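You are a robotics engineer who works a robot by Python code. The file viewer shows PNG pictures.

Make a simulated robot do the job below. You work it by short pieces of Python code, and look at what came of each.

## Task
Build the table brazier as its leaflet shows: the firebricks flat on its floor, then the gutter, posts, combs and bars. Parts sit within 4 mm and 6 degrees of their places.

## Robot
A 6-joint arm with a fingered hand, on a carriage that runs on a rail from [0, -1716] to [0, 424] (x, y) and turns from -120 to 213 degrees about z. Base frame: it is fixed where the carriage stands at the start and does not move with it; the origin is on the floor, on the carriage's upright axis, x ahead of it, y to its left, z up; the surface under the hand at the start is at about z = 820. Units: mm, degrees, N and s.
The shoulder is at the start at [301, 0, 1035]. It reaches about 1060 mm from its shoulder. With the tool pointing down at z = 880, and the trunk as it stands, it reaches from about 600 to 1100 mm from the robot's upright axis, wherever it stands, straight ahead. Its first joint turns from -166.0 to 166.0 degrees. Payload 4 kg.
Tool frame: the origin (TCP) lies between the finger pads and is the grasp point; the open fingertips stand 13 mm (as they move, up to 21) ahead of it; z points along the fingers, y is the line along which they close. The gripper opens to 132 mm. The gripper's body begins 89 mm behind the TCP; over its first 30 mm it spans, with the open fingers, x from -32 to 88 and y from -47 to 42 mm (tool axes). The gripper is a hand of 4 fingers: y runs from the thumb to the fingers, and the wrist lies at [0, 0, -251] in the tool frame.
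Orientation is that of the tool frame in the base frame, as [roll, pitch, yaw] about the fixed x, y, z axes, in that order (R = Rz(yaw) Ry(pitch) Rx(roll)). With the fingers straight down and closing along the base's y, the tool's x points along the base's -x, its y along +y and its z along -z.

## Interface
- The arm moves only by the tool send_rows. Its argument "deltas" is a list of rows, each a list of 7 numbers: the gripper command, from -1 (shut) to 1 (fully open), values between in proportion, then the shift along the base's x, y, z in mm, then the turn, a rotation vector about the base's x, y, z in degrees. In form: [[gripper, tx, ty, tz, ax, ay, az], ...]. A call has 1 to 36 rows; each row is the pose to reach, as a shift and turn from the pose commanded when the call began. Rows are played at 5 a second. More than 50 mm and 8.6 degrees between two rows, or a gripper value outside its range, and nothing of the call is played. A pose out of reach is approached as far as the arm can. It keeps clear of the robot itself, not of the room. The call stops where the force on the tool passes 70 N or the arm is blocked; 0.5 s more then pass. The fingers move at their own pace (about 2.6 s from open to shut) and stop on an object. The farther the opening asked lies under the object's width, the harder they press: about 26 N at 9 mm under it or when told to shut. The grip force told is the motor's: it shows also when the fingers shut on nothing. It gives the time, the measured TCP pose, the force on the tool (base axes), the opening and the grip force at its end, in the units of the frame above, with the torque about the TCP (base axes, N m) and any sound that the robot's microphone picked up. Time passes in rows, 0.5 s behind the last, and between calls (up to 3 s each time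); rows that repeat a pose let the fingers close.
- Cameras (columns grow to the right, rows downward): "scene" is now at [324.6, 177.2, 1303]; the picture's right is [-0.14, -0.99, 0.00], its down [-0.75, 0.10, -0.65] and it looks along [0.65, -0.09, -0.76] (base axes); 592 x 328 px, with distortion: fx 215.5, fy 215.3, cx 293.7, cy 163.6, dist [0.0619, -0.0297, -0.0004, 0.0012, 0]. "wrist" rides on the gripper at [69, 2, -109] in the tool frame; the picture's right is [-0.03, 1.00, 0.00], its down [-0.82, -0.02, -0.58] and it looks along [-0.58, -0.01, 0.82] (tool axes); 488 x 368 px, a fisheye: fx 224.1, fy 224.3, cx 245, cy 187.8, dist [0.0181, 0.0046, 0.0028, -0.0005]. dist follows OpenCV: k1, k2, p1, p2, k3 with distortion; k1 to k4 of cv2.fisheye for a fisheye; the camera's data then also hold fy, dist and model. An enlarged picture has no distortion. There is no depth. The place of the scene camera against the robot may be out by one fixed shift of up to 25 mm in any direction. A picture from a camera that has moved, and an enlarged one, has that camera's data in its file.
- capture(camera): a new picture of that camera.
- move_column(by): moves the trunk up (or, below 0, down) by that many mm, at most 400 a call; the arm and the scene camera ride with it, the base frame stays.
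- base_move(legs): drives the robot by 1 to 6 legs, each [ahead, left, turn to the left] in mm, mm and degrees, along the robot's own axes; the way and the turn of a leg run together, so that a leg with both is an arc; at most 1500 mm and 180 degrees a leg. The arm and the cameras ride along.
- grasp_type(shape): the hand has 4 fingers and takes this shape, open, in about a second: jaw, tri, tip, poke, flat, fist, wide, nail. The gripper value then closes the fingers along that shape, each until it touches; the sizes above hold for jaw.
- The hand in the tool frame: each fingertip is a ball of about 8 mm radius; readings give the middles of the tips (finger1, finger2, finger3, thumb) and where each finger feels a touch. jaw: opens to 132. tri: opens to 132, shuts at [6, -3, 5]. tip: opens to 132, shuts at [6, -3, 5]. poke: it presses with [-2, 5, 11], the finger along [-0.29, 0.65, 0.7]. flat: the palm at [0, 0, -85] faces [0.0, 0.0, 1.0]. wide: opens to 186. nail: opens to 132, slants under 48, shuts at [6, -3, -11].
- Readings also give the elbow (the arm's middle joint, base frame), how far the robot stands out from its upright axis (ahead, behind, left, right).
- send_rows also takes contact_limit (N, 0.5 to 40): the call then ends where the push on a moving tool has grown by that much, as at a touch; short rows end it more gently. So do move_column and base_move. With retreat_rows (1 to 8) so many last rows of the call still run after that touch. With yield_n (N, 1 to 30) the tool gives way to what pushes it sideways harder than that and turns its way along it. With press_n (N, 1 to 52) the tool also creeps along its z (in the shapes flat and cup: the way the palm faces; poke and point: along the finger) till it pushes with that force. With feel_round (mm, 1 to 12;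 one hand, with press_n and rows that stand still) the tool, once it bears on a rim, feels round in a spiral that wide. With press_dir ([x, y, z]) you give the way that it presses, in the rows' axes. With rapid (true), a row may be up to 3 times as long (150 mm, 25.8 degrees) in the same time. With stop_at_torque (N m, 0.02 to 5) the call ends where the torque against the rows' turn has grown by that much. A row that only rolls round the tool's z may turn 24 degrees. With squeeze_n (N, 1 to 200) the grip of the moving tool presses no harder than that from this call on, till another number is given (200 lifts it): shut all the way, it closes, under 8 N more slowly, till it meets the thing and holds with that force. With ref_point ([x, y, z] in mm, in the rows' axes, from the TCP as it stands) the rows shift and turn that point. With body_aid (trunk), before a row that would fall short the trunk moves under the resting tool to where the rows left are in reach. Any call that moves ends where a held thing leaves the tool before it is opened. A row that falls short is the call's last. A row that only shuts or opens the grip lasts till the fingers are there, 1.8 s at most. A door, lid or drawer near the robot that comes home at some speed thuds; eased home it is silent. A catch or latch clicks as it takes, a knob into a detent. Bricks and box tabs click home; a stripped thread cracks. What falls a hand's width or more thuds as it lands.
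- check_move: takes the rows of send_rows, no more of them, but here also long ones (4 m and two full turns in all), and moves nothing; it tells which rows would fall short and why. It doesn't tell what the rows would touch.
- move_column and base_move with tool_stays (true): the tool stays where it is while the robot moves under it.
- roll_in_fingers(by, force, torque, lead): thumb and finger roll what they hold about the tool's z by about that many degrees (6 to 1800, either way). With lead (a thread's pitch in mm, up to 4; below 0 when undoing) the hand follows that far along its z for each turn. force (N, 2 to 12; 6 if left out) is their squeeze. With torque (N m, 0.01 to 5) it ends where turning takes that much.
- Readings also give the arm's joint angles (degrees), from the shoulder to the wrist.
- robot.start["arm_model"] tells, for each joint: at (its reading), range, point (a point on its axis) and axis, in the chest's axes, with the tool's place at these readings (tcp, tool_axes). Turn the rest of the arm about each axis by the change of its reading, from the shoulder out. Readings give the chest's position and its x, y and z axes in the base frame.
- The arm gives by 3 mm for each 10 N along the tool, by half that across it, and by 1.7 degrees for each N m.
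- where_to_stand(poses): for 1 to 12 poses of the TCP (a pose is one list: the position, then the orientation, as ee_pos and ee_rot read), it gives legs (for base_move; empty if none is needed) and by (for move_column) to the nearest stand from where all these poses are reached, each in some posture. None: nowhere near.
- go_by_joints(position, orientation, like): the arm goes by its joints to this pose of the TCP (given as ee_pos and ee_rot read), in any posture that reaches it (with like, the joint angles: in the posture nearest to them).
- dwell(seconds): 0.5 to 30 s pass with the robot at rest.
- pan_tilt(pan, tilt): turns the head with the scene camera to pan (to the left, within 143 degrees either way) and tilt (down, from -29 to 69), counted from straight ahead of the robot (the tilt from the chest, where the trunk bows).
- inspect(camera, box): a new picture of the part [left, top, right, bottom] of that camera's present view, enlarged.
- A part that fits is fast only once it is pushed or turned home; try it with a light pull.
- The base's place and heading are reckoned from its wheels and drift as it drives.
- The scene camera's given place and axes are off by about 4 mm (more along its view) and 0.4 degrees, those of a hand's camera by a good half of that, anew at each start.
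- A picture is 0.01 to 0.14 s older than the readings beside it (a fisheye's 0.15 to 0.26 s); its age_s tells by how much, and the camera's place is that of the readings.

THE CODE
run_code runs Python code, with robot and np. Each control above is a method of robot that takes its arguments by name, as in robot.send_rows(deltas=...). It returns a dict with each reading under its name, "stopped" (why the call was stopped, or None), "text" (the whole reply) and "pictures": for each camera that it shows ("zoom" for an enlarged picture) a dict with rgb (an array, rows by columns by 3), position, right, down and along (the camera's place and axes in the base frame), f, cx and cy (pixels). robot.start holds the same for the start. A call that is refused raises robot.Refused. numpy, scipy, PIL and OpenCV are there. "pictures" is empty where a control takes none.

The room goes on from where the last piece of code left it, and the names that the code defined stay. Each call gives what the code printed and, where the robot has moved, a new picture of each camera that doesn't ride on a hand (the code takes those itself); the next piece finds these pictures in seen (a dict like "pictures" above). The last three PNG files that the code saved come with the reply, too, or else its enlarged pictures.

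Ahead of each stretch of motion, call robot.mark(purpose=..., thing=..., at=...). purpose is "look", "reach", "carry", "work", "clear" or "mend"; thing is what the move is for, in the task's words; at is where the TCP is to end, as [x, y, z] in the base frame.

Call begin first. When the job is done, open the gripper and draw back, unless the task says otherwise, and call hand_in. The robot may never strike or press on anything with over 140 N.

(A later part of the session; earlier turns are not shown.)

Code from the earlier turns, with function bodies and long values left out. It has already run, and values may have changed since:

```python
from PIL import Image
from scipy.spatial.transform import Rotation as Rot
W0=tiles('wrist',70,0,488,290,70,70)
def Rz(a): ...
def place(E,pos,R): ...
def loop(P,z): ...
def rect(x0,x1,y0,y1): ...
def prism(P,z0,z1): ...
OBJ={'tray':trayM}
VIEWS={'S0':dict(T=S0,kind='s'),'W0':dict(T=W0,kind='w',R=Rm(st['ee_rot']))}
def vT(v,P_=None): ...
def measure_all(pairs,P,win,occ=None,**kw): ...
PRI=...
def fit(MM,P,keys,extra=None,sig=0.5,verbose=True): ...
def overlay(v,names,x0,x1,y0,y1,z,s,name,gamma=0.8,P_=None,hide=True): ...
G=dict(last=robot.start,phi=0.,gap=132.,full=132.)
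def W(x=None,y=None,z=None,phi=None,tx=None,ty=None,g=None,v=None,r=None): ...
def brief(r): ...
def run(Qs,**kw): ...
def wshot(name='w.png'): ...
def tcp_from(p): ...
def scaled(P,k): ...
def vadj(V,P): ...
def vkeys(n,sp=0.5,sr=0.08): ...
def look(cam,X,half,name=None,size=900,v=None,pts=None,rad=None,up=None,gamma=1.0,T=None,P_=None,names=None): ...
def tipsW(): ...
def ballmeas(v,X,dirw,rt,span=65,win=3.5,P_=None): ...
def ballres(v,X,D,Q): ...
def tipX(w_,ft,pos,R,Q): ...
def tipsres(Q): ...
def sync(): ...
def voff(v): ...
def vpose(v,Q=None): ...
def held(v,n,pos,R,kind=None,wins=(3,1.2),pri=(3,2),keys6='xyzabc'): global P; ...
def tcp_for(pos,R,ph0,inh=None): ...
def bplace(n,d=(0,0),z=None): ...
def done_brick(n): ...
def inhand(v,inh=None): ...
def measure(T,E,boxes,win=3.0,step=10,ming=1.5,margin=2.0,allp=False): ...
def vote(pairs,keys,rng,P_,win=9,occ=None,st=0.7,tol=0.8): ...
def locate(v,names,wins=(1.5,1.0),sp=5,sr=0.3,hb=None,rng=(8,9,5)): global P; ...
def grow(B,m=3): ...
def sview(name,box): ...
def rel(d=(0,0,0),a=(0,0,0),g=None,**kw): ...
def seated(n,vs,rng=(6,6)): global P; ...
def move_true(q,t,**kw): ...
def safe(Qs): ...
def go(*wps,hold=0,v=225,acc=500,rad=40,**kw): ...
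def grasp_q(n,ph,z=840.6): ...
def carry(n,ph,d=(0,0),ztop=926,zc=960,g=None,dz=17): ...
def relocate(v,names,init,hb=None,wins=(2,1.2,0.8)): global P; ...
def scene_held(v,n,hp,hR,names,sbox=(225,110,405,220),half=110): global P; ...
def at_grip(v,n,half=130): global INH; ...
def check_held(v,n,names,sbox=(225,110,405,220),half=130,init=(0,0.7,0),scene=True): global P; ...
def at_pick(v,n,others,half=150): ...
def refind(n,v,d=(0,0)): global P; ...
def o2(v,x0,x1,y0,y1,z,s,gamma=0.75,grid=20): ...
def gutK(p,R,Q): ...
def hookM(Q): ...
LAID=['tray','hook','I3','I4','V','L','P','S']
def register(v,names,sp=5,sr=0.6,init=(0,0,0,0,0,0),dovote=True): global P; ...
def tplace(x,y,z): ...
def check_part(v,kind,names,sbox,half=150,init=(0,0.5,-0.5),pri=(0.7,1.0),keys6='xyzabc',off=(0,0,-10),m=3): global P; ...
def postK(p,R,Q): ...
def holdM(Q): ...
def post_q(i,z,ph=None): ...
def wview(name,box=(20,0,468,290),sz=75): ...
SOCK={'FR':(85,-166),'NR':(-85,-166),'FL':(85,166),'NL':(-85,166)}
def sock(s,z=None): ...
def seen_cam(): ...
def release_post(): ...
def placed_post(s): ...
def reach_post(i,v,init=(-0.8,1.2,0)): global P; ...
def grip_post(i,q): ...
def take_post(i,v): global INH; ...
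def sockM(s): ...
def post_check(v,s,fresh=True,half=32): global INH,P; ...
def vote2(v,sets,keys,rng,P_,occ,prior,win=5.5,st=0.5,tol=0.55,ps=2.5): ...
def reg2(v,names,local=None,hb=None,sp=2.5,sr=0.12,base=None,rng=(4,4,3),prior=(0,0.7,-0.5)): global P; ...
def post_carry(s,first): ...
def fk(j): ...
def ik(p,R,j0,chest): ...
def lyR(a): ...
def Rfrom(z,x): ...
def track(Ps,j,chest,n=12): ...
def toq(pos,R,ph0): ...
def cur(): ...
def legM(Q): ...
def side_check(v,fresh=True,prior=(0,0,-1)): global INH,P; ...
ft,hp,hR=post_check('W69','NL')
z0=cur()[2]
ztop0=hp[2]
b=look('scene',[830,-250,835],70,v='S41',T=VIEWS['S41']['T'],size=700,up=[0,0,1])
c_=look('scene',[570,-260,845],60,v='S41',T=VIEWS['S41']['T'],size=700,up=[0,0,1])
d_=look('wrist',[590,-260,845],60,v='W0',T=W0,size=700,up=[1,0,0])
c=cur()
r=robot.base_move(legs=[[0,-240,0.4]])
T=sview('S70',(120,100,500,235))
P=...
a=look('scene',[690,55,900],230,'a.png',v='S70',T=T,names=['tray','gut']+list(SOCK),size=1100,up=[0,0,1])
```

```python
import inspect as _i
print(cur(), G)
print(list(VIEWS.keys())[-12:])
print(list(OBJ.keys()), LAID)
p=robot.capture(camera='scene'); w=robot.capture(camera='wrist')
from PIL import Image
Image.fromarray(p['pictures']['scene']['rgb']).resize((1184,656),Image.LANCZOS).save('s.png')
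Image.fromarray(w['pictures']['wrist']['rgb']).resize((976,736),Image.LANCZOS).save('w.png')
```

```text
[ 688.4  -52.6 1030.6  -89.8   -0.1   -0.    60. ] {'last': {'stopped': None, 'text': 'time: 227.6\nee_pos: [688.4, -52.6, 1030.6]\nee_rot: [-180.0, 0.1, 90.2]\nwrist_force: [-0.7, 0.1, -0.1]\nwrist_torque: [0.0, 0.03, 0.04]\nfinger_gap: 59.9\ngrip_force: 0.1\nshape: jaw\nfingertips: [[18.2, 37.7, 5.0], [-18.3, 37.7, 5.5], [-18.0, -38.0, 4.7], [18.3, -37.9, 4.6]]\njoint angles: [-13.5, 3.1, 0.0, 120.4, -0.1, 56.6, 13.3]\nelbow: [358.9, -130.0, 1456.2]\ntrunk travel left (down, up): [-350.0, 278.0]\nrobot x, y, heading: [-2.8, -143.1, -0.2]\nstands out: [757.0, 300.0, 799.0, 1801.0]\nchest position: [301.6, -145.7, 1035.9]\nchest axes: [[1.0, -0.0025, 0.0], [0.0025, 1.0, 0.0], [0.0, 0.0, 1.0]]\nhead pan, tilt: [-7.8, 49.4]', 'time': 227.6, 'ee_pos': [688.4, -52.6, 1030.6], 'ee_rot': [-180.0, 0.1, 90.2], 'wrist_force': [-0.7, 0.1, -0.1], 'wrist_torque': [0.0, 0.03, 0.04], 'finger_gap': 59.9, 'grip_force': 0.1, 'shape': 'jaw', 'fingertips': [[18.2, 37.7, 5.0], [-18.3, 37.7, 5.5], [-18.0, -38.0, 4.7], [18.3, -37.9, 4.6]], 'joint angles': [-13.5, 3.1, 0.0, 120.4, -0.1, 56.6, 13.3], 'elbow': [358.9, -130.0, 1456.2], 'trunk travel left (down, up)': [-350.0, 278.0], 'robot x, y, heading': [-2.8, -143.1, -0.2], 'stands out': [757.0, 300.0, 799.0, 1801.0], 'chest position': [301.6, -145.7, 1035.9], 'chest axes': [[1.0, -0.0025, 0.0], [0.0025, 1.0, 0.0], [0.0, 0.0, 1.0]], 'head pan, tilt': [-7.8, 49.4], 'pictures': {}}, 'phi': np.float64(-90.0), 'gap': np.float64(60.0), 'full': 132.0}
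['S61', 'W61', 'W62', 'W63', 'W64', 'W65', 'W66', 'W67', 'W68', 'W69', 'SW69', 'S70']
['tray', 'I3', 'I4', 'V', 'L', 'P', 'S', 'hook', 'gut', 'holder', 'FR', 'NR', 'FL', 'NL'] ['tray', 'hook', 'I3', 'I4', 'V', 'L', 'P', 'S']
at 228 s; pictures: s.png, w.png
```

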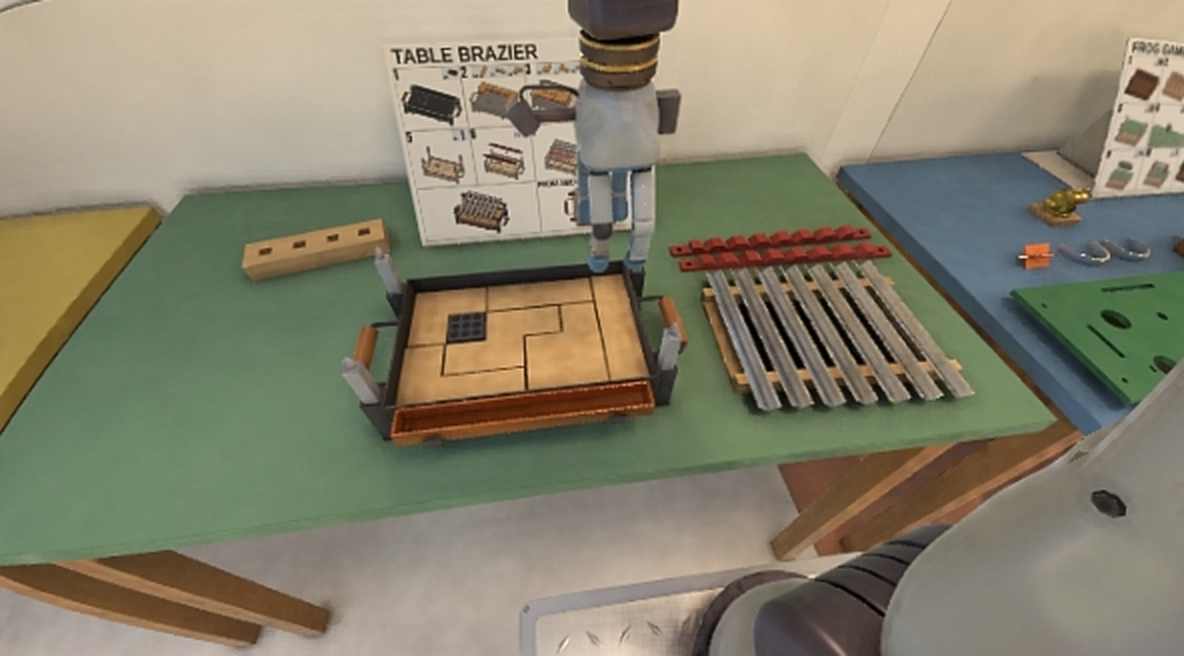

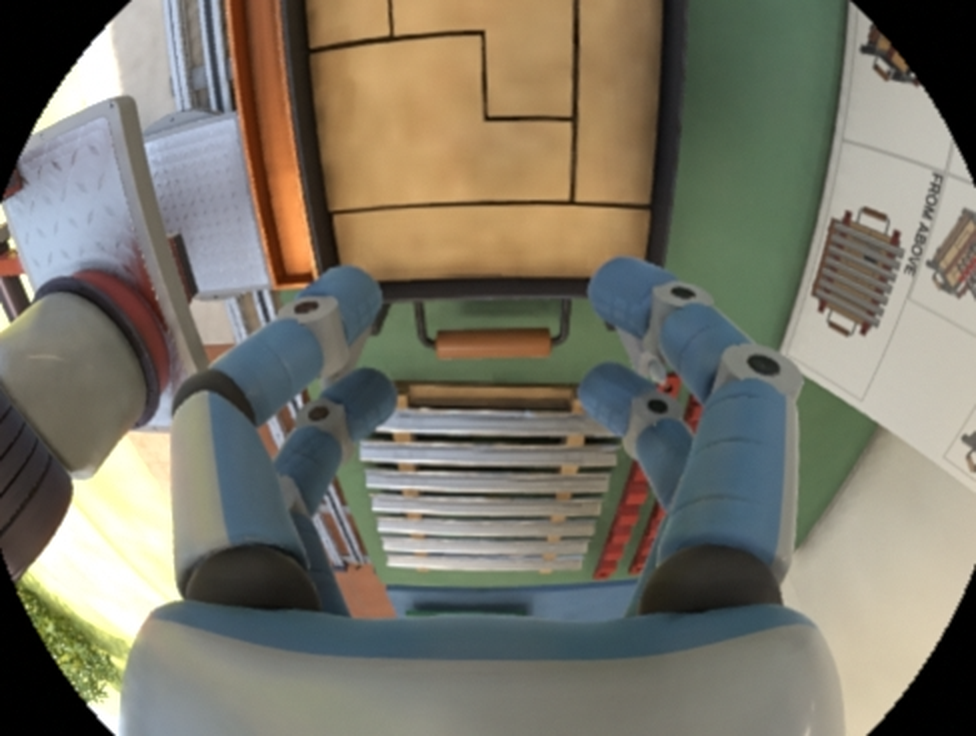

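```python
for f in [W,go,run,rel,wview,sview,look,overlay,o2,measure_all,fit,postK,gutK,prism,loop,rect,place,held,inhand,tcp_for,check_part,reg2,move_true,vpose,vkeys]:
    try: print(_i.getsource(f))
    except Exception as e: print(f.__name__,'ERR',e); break
print({k:(round(float(v),2) if np.isscalar(v) else v) for k,v in P.items() if not k.startswith(('S','W'))})
v=VIEWS['S70']; print(type(v), (v.keys() if isinstance(v,dict) else len(v)))
z=robot.inspect(camera='scene',box=[325,100,460,150])
Image.fromarray(z['pictures']['zoom']['rgb']).save('z.png'); print(z['pictures']['zoom']['rgb'].shape)
```

```text
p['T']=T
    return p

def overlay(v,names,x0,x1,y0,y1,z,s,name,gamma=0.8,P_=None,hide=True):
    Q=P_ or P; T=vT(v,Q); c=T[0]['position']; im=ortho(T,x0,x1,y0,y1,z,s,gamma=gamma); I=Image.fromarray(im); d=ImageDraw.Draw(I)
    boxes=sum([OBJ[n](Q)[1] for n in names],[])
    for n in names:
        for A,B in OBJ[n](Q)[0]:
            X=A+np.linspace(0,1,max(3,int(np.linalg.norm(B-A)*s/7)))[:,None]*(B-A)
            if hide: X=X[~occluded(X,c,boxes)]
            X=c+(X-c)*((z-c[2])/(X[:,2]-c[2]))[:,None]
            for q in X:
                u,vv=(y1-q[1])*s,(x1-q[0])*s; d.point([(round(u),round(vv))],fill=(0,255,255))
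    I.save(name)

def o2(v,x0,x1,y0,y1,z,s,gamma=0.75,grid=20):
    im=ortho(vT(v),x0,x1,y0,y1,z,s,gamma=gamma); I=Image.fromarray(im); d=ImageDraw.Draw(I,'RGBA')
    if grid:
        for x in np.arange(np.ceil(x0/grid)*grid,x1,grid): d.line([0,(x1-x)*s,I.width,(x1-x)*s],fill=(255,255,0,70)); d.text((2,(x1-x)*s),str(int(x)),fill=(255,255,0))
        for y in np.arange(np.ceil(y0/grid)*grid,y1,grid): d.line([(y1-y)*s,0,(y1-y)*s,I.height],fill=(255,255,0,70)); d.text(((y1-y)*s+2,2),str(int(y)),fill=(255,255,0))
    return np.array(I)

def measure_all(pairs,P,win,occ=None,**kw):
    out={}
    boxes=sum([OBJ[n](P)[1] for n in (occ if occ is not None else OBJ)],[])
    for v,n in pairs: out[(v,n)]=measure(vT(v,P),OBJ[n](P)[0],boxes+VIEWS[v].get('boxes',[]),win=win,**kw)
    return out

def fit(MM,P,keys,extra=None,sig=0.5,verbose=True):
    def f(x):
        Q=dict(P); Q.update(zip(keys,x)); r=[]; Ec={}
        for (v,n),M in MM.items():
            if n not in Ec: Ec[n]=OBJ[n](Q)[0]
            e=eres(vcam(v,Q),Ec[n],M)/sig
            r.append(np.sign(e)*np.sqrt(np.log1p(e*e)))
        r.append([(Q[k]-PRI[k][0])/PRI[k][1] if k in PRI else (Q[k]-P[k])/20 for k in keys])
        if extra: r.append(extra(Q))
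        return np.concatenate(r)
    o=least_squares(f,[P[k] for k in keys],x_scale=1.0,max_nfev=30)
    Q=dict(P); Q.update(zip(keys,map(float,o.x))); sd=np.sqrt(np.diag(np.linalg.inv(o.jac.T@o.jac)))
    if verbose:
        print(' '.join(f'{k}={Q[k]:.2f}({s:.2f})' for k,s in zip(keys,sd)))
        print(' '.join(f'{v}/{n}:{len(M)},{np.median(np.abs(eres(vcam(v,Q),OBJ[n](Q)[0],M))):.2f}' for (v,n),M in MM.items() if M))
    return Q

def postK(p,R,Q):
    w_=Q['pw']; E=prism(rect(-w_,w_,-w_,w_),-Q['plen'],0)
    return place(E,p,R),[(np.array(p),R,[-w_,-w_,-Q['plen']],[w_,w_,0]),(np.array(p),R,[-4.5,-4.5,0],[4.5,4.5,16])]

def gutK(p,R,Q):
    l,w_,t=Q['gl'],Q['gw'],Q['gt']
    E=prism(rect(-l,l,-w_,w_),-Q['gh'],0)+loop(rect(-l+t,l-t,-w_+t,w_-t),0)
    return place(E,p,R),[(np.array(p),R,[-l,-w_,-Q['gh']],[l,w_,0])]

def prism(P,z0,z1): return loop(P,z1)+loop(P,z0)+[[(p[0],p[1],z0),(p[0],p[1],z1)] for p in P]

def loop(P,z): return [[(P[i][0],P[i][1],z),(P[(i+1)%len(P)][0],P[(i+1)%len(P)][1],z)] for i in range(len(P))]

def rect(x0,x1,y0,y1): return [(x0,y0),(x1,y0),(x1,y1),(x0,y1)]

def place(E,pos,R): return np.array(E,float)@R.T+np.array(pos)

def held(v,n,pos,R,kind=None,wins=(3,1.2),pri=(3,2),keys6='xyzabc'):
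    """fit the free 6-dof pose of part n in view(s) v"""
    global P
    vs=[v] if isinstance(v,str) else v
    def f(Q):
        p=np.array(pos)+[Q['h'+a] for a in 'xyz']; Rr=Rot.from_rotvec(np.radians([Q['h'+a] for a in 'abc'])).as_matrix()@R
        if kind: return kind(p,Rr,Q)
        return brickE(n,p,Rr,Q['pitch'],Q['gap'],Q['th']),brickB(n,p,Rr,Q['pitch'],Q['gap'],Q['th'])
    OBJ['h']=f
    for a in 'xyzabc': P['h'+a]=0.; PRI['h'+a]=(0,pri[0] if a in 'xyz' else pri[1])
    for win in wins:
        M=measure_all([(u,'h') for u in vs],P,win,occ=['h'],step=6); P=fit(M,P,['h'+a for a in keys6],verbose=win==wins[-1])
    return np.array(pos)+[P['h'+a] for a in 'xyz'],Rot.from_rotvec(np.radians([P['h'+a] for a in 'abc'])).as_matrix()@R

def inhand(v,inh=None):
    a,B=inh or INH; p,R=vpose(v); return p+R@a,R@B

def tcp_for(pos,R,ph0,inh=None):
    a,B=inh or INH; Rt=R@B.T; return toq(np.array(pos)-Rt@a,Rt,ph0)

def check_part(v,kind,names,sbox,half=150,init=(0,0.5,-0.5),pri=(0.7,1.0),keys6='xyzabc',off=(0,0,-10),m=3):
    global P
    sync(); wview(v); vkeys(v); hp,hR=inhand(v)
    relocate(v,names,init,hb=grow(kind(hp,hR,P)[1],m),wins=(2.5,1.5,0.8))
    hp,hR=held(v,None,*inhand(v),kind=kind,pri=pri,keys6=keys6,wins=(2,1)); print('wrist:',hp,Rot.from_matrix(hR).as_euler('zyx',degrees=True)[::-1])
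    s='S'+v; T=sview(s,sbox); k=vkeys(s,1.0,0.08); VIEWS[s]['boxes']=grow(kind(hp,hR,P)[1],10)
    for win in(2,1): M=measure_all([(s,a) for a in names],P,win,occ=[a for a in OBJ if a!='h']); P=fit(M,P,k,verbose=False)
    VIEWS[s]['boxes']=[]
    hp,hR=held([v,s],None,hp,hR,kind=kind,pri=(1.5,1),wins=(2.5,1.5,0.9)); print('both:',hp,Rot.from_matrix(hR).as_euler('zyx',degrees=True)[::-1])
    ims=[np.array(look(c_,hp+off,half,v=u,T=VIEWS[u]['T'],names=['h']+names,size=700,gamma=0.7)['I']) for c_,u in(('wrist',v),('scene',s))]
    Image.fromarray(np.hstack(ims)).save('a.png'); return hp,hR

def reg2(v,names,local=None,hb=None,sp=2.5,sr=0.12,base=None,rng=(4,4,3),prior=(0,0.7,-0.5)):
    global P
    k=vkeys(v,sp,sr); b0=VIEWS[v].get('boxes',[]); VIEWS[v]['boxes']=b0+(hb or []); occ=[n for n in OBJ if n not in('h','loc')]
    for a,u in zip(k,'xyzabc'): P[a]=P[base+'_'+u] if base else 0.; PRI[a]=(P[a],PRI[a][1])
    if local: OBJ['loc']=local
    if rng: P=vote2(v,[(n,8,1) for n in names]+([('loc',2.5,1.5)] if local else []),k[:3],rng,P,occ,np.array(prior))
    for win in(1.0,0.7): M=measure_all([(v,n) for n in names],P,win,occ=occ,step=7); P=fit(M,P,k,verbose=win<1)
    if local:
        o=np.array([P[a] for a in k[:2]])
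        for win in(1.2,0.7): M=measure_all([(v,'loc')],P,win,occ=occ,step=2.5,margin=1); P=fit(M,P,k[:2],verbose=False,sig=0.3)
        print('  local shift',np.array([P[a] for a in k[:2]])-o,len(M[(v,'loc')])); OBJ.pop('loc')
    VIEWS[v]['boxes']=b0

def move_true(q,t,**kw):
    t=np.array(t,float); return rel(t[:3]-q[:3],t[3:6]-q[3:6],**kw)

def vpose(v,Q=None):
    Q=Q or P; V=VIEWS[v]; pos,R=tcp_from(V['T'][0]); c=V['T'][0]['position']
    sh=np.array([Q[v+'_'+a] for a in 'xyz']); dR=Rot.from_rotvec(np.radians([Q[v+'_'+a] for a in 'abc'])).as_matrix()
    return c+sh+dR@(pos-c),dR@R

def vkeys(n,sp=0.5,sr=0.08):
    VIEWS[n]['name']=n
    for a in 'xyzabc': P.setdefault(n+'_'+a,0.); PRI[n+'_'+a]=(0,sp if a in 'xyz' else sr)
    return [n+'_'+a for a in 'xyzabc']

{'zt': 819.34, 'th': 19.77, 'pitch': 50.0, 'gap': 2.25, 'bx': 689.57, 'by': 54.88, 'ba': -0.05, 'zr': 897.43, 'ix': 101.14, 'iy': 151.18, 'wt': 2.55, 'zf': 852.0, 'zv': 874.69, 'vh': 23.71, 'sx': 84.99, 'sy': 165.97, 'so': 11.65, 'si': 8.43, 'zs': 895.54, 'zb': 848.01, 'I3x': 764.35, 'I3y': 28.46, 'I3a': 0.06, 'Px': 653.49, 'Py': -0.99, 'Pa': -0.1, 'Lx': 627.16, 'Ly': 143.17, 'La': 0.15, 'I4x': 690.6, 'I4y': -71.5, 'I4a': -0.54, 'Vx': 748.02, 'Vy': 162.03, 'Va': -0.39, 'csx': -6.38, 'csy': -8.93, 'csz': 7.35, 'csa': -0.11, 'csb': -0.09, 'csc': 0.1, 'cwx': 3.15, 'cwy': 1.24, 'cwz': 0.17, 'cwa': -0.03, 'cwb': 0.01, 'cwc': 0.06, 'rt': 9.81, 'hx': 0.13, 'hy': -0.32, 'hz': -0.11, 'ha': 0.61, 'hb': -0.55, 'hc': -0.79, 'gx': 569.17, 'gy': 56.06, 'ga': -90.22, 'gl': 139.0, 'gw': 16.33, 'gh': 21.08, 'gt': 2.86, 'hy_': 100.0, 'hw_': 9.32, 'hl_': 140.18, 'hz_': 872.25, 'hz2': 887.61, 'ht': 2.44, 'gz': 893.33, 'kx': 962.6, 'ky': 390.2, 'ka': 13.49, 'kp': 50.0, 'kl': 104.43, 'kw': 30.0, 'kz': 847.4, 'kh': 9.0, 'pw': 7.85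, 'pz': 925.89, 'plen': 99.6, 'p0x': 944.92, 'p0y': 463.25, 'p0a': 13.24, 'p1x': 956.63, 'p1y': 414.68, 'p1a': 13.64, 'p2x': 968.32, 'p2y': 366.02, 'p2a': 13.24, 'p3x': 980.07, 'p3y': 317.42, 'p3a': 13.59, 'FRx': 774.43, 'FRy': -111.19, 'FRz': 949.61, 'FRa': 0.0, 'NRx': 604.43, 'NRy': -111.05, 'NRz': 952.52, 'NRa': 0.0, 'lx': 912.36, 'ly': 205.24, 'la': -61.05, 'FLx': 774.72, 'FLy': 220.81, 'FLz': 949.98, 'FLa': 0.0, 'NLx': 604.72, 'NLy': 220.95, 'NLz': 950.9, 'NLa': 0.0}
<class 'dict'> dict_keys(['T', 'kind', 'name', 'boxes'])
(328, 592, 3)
at 228 s; pictures: z.png
```

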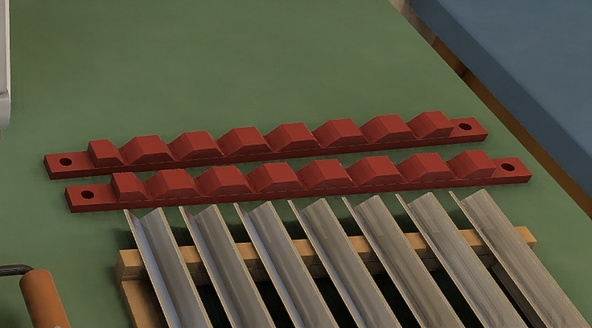

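```python
ims=[]
for b in ([330,112,380,140],[405,105,455,133],[365,108,415,136]):
    z=robot.inspect(camera='scene',box=b); ims.append(z['pictures']['zoom']['rgb'])
Image.fromarray(np.vstack(ims)).resize((888,int(984*1.5)),Image.LANCZOS).save('z.png')
```

```text
at 228 s; pictures: z.png
```

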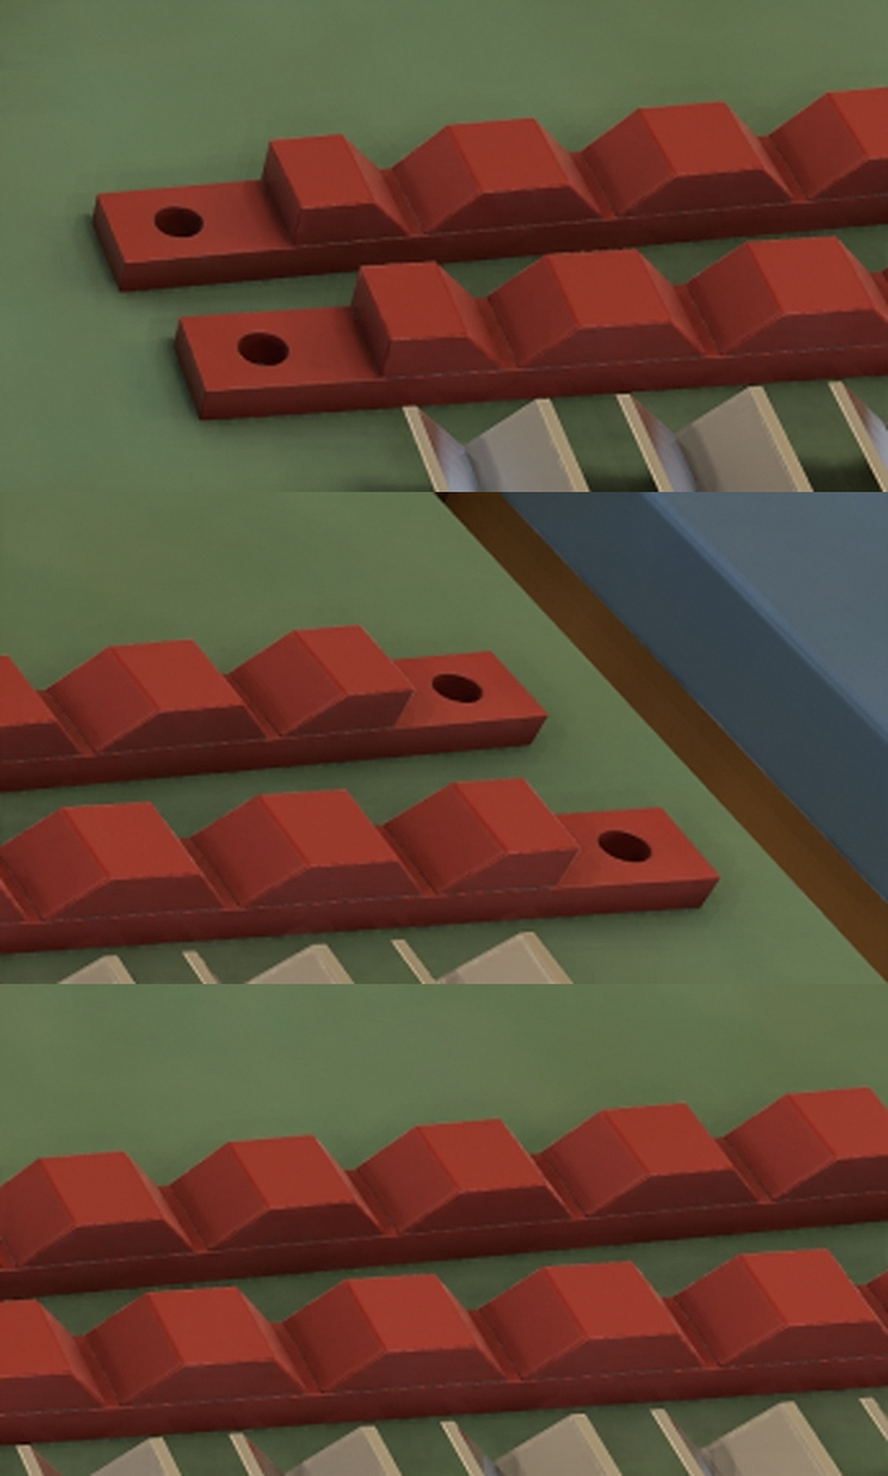

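```python
P.update(cl=180.,cw=11.,cb=8.,ch=18.,ctt=8.,ctb=18.5,cend=146.,chy=166.,chr=4.75,cp=40.,
         CFx=888.,CFy=-384.,CFa=0.,CNx=842.,CNy=-389.5,CNa=-2.2)
def combK(p,R,Q):
    l,w_,b,h=Q['cl'],Q['cw'],Q['cb'],Q['ch']; E=loop(rect(-w_,w_,-l,l),0)
    for sx in(-1,1):
        for sy in(-1,1):
            E+=[[(sx*w_,sy*l,0),(sx*w_,sy*l,b)],[(sx*w_,sy*l,b),(sx*w_,sy*Q['cend'],b)]]
    for sy in(-1,1):
        E+=[[(-w_,sy*l,b),(w_,sy*l,b)],[(-w_,sy*Q['cend'],b),(w_,sy*Q['cend'],b)]]
        # holes as octagons
        a=np.radians(np.arange(6)*60); rr=Q['chr']*1.06
        E+=loop([(rr*np.cos(t),sy*Q['chy']+rr*np.sin(t)) for t in a],b)
    B=[(np.array(p),R,[-w_,-l,0],[w_,l,b])]
    for i in range(8):
        c=(i-3.5)*Q['cp']; t0,t1,b0,b1=c-Q['ctt'],c+Q['ctt'],c-Q['ctb'],c+Q['ctb']
        if i==0: t0=b0=-Q['cend']
        if i==7: t1=b1=Q['cend']
        E+=loop(rect(-w_,w_,t0,t1),h)
        for sx in(-1,1): E+=[[(sx*w_,t0,h),(sx*w_,b0,b)],[(sx*w_,t1,h),(sx*w_,b1,b)]]
        for u in(0,0.25,0.5,0.75):
            B.append((np.array(p),R,[-w_,t0+(b0-t0)*u,0],[w_,t1+(b1-t1)*u,h-(h-b)*u]))
    return place(E,p,R),B
for n in('CF','CN'): OBJ[n]=(lambda n:lambda Q:combK([Q[n+'x'],Q[n+'y'],Q['zt']],Rz(Q[n+'a']),Q))(n)
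T=sview('S71',(320,100,500,215)); k=vkeys('S71')
for a in 'xyzabc': P['S71_'+a]=P['S70_'+a]
print([round(P['S70_'+a],2) for a in 'xyzabc'])
overlay('S71',['CF','CN'],790,930,-590,-180,827,2.8,'a.png')
for win in(4,2.5):
    M=measure_all([('S71','CF'),('S71','CN')],P,win,occ=['CF','CN'],step=6,margin=1); P=fit(M,P,['CFx','CFy','CFa','CNx','CNy','CNa'])
overlay('S71',['CF','CN'],790,930,-590,-180,827,2.8,'b.png')
```

```text
[0.3, 0.65, -0.44, -0.06, -0.01, -0.01]
CFx=887.42(0.08) CFy=-384.04(0.10) CFa=-0.01(0.04) CNx=841.86(0.07) CNy=-389.62(0.10) CNa=-2.19(0.04)
S71/CF:241,0.31 S71/CN:244,0.30
CFx=887.44(0.08) CFy=-384.08(0.09) CFa=-0.02(0.04) CNx=841.87(0.07) CNy=-389.67(0.10) CNa=-2.18(0.04)
S71/CF:241,0.30 S71/CN:244,0.28
at 228 s; pictures: a.png, b.png
```

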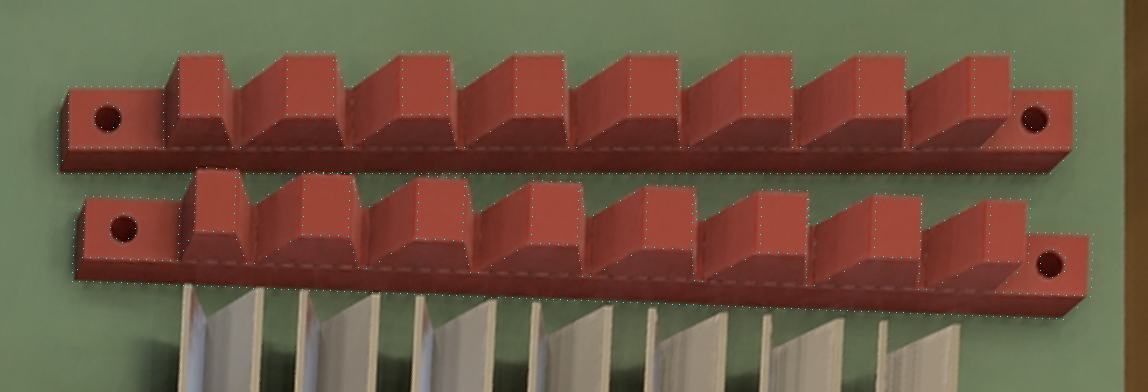

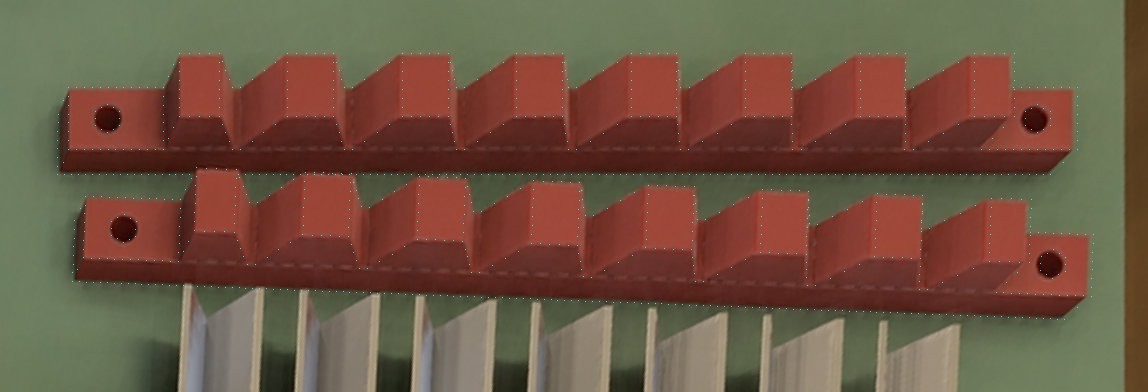

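```python
for win in(1.6,1.0):
    M=measure_all([('S71','CF'),('S71','CN')],P,win,occ=['CF','CN'],step=6,margin=1); P=fit(M,P,['CFx','CFy','CFa','CNx','CNy','CNa','cl','cw','cb','ch','ctt','ctb','cend','chy','chr','cp'])
overlay('S71',['CF','CN'],790,930,-590,-180,827,2.8,'b.png')
ims=[]
for b in ([345,128,395,156],[400,124,450,152],[365,180,415,208],[440,175,490,203]):
    z=robot.inspect(camera='scene',box=b); ims.append(z['pictures']['zoom']['rgb'])
Image.fromarray(np.vstack([np.hstack(ims[:2]),np.hstack(ims[2:])])).resize((1480,820),Image.LANCZOS).save('z.png')
Image.fromarray(o2('S71',530,830,-540,-200,853,3.2)).save('a.png')
```

```text
CFx=887.54(0.11) CFy=-384.10(0.10) CFa=-0.06(0.03) CNx=841.97(0.10) CNy=-389.67(0.11) CNa=-2.20(0.03) cl=179.46(0.15) cw=10.87(0.06) cb=7.46(0.12) ch=17.58(0.11) ctt=8.82(0.08) ctb=18.89(0.21) cend=145.41(0.14) chy=165.49(0.20) chr=5.03(0.15) cp=39.88(0.03)
S71/CF:241,0.09 S71/CN:238,0.10
CFx=887.56(0.11) CFy=-384.12(0.10) CFa=-0.06(0.03) CNx=842.00(0.10) CNy=-389.70(0.11) CNa=-2.20(0.03) cl=179.48(0.15) cw=10.88(0.06) cb=7.44(0.12) ch=17.56(0.10) ctt=8.87(0.08) ctb=18.86(0.20) cend=145.43(0.14) chy=165.47(0.20) chr=5.04(0.16) cp=39.87(0.03)
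S71/CF:253,0.10 S71/CN:251,0.10
at 228 s; pictures: b.png, z.png, a.png
```

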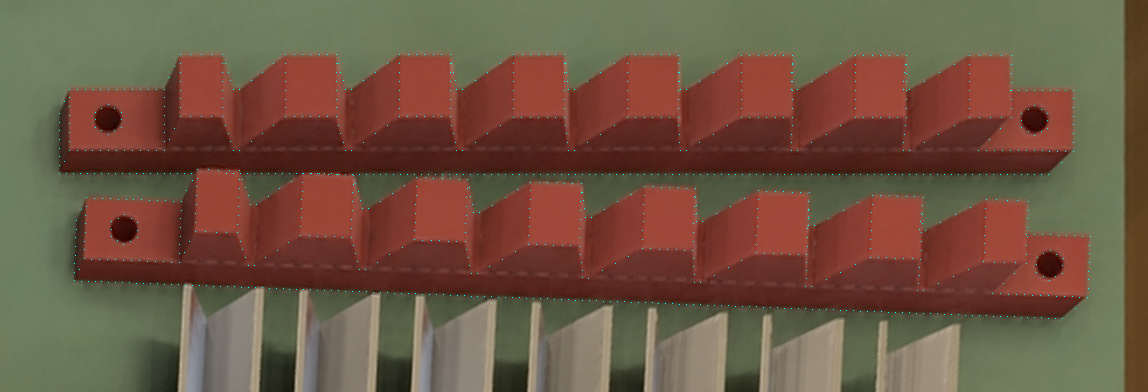

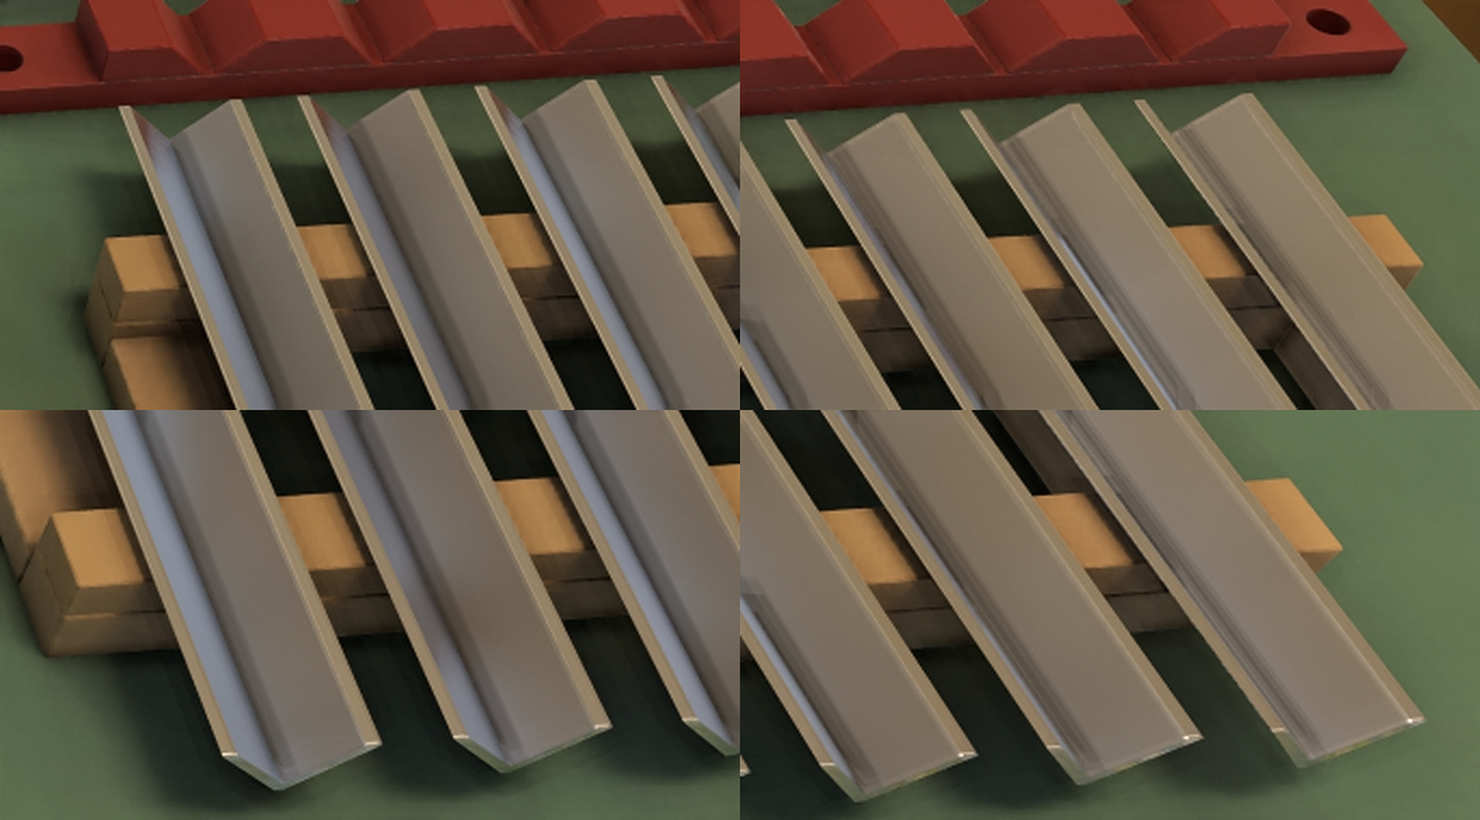

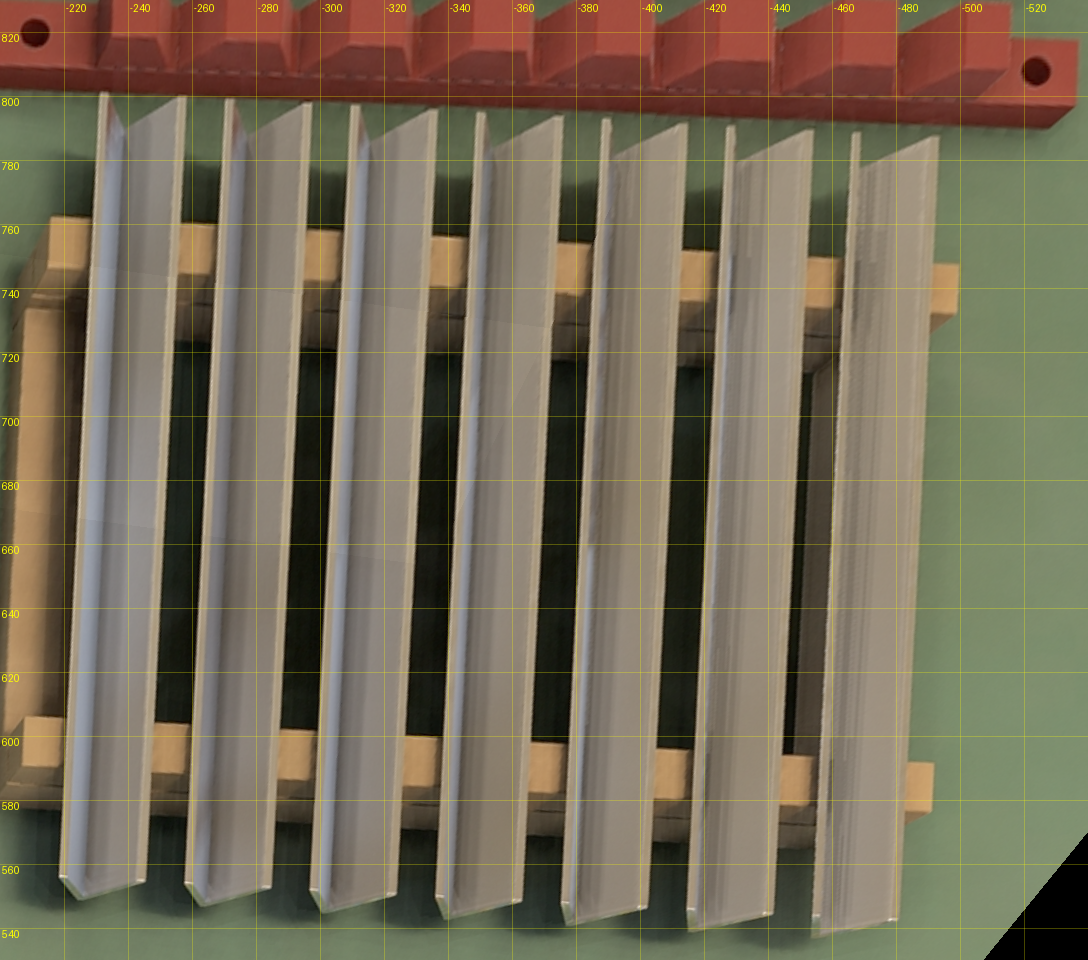

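```python
P.update(cl=180.,cw=11.,cb=8.,ch=18.,ctt=8.9,ctb=18.9,cend=146.,chy=166.,chr=5.0,cp=40.)
P['cz']=818.3
for n in('CF','CN'): OBJ[n]=(lambda n:lambda Q:combK([Q[n+'x'],Q[n+'y'],Q['cz']],Rz(Q[n+'a']),Q))(n)
for win in(2.5,1.6,1.0):
    M=measure_all([('S71','CF'),('S71','CN')],P,win,occ=['CF','CN'],step=6,margin=1); P=fit(M,P,['CFx','CFy','CFa','CNx','CNy','CNa','cz'],verbose=win==1)
P.update(bl=125.,bw=13.5,bh=13.5,bt=2.,rz=830.,rx=680.,ry=-363.,ra=-3.,rp=40.)
def barK(p,R,Q):
    l,w_,h,t=Q['bl'],Q['bw'],Q['bh'],Q['bt']; a=np.arctan2(h,w_); ny,nz=-np.sin(a)*t,np.cos(a)*t
    sec=[(0,0),(w_,h),(w_+ny,h+nz),(0,t/np.cos(a)),(-w_-ny,h+nz),(-w_,h)]
    E=[[(-l,y,z),(l,y,z)] for y,z in [sec[i] for i in(0,1,2,4,5)]]
    for s in(-1,1): E+=[[(s*l,)+sec[i],(s*l,)+sec[(i+1)%6]] for i in(0,2,3,5)]
    L=np.hypot(w_,h); B=[]
    for s in(-1,1):
        Rf=R@Rot.from_rotvec([s*a,0,0]).as_matrix()
        B.append((np.array(p),Rf,[-l,min(0,s*L)-0.45,-0.45],[l,max(0,s*L)+0.45,t+0.45]))
    return place(E,p,R),B
def barpos(i,Q=None):
    Q=Q or P; return np.array([Q['rx'],Q['ry'],Q['rz']])+Rz(Q['ra'])@[Q.get(f'B{i}x',0),(i-3)*Q['rp']+Q.get(f'B{i}y',0),0]
BARS=[f'B{i}' for i in range(7)]   # B0 = rightmost
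for i in range(7): OBJ[f'B{i}']=(lambda i:lambda Q:barK(barpos(i,Q),Rz(Q['ra']),Q))(i)
# start guess from the ortho picture at z=853, rescaled to the bars' top
c=vT('S71')[0]['position']; k=(c[2]-844)/(c[2]-853); q=c[:2]+(np.array([671.5,-355.5])-c[:2])*k; P['rx'],P['ry']=map(float,q); print(c,q)
for win in(3,2,1.2):
    M=measure_all([('S71',b) for b in BARS],P,win,occ=BARS,step=12,margin=1); P=fit(M,P,['rx','ry','ra']+(['rz','bl','bw','bh','bt'] if win<3 else []),verbose=win<2)
overlay('S71',BARS,530,830,-540,-200,844,3.4,'a.png')
```

```text
CFx=889.76(0.26) CFy=-385.60(0.18) CFa=-0.04(0.04) CNx=844.05(0.24) CNy=-391.22(0.19) CNa=-2.20(0.03) cz=817.16(0.22)
S71/CF:253,0.20 S71/CN:253,0.18
[ 318.93   22.82 1309.91] [ 678.44 -362.95]
rx=678.44(0.20) ry=-363.54(0.13) ra=-2.97(0.02) rz=830.14(0.19) bl=125.29(0.17) bw=13.98(0.03) bh=13.67(0.16) bt=2.23(0.06)
S71/B0:112,0.05 S71/B1:90,0.07 S71/B2:90,0.06 S71/B3:90,0.10 S71/B4:90,0.08 S71/B5:90,0.15 S71/B6:90,0.21
at 228 s; pictures: a.png
```

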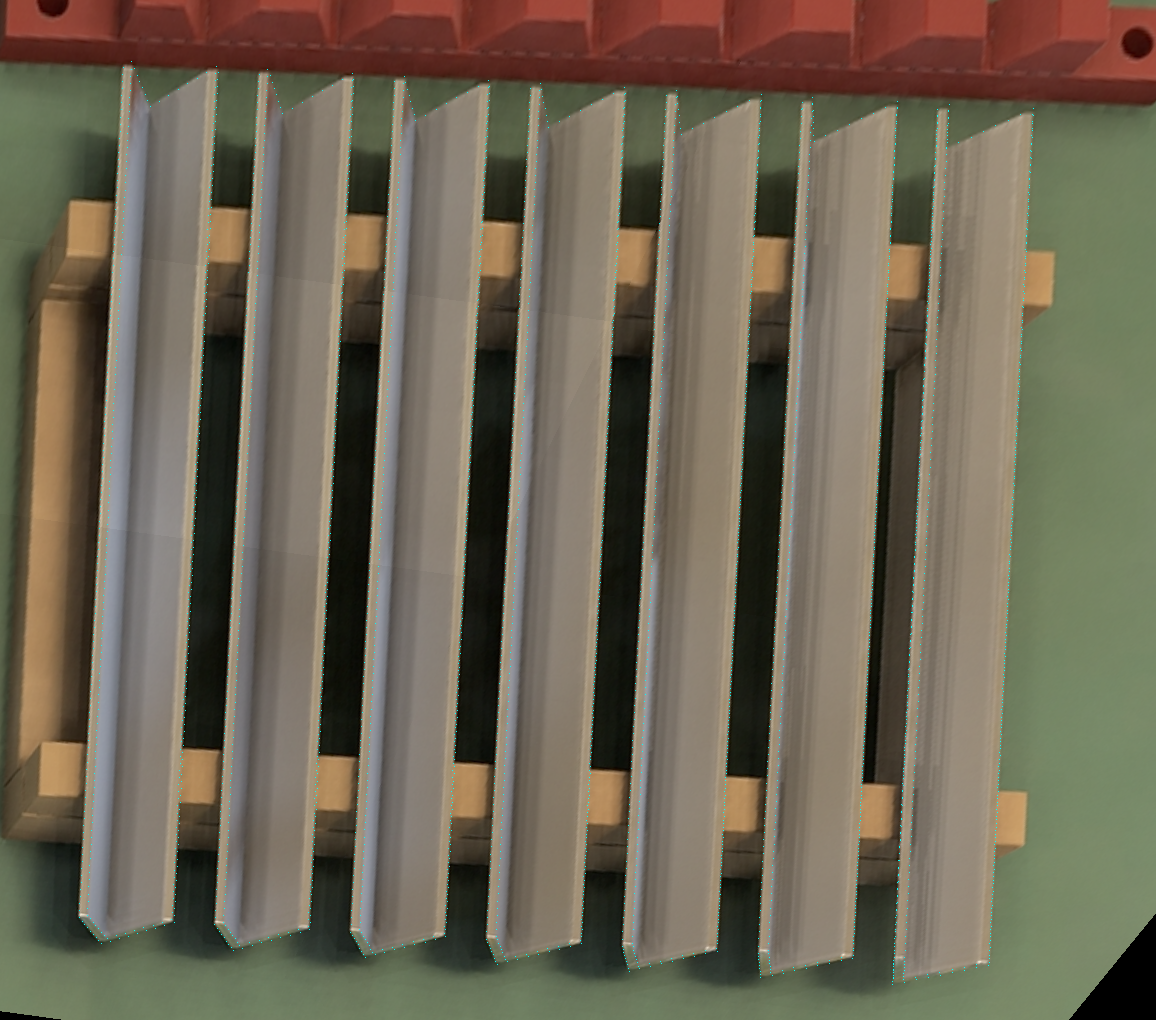

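```python
robot.mark(purpose='reach',thing='comb',at=[920,-385,835])
go(W(800,-215,1022,-90,0,0,g=78),W(920,-385,935,g=90),W(920,-385,868),hold=3)
print(tipsW())
sync(); wview('W72'); 
P['cz']=819.3-0.0
reg2('W72',['CF','CN']+BARS[:5],rng=(4,4,3),prior=(0,0,0))
p,R=vpose('W72'); print(toq(p,R,-90),cur())
look('wrist',[870,-385,830],130,'a.png',v='W72',T=VIEWS['W72']['T'],names=['CF','CN']+BARS,gamma=0.75);
```

```text
t=230.8 q=[ 921.7 -386.1  865.7  -89.8   -0.1   -0. ] F=[-0.6, 0.1, 0.5] T=[0.0, -0.01, -0.04] gap=88.0 grip=0.1 | stop: None | mean force: [0.1, 0.14, -0.3] ; joints allow a turn about the tool's z of: [190.0, -150.0]
[[ 974.54 -367.82  860.57]
 [ 974.26 -403.93  859.33]
 [ 868.96 -404.09  860.63]
 [ 868.44 -368.39  861.07]]
vote [-0.5 -0.5  0. ] 4367 next 3971 [ 0.5 -1.   2. ]
W72_x=-1.04(0.14) W72_y=-0.30(0.18) W72_z=0.44(0.16) W72_a=-0.19(0.06) W72_b=-0.29(0.04) W72_c=0.02(0.03)
W72/CF:142,0.18 W72/CN:108,0.21 W72/B0:68,0.27 W72/B1:45,0.13 W72/B2:54,0.16 W72/B3:61,0.20 W72/B4:73,0.47
[ 920.58 -386.38  868.34  -89.93   -0.41   -0.38] [ 921.04 -385.72  867.67  -89.95   -0.22   -0.09   90.  ]
at 231 s; pictures: scene, a.png
```

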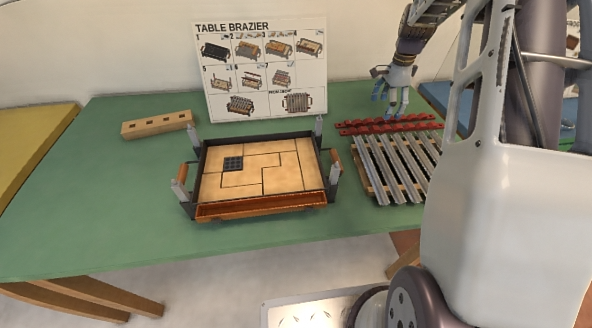

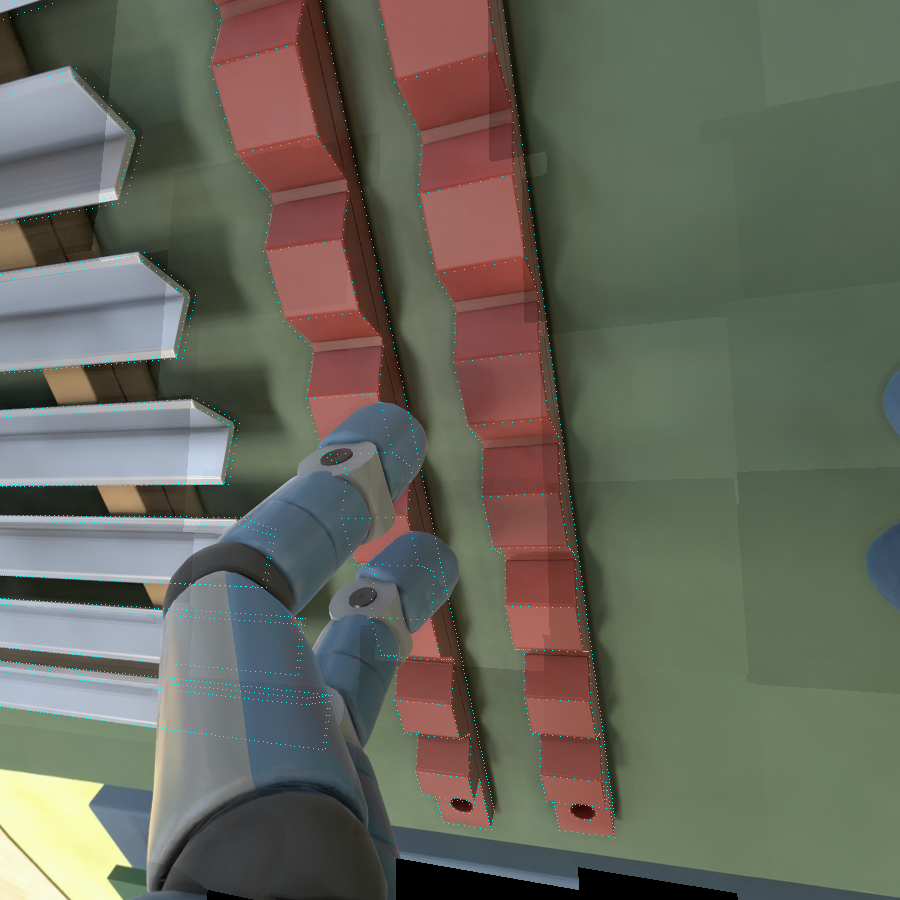

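```python
kS=vkeys('S71',1.5,0.15); kW=vkeys('W72',1.0,0.25)
for a,u in zip(kS,'xyzabc'): PRI[a]=(P['S70_'+u],PRI[a][1])
P['cz']=817.16
names=['CF','CN']+BARS
MS=measure_all([('S71',n) for n in names],P,1.0,occ=names,step=8,margin=1)
P['cz']=819.3
for win in(1.5,1.0):
    M=dict(MS); M.update(measure_all([('W72',n) for n in names],P,win,occ=names,step=8,margin=1))
    P=fit(M,P,kS+kW+['CFx','CFy','CFa','CNx','CNy','CNa','rx','ry','ra','rz','bw','bh','bt','bl'],verbose=win==1)
p,R=vpose('W72'); print(toq(p,R,-90),cur())
tips=np.array(G['last']['fingertips'])@R.T+p; print(tips)
ims=[np.array(look('wrist',X,45,v='W72',T=VIEWS['W72']['T'],names=['CF','CN'],pts=tips,rad=8,gamma=0.75,size=700)['I']) for X in([866,-385,858],[972,-385,858])]
Image.fromarray(np.hstack(ims)).save('a.png')
```

```text
S71_x=-0.10(1.02) S71_y=1.20(1.10) S71_z=1.08(0.52) S71_a=-0.08(0.03) S71_b=-0.06(0.05) S71_c=0.01(0.10) W72_x=0.18(0.87) W72_y=-0.24(0.89) W72_z=0.72(0.16) W72_a=-0.10(0.06) W72_b=0.07(0.05) W72_c=0.05(0.11) CFx=890.02(0.91) CFy=-385.11(0.89) CFa=-0.03(0.11) CNx=844.14(0.91) CNy=-390.67(0.87) CNa=-2.15(0.11) rx=678.43(0.89) ry=-362.94(0.86) ra=-3.00(0.11) rz=832.39(0.15) bw=13.95(0.02) bh=13.57(0.11) bt=2.17(0.04) bl=125.38(0.15)
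S71/CF:218,0.22 S71/CN:202,0.17 S71/B0:167,0.06 S71/B1:136,0.05 S71/B2:135,0.05 S71/B3:136,0.09 S71/B4:136,0.10 S71/B5:136,0.16 S71/B6:136,0.22 W72/CF:151,0.17 W72/CN:118,0.22 W72/B0:58,0.25 W72/B1:40,0.12 W72/B2:49,0.05 W72/B3:55,0.20 W72/B4:70,0.35 W72/B5:44,0.50 W72/B6:16,0.64
[ 921.15 -386.15  868.51  -89.89   -0.32   -0.02] [ 921.04 -385.72  867.67  -89.95   -0.22   -0.09   90.  ]
[[ 974.02 -367.98  863.32]
 [ 973.69 -404.09  862.22]
 [ 868.39 -404.07  863.49]
 [ 867.92 -368.37  863.79]]
at 231 s; pictures: a.png
```

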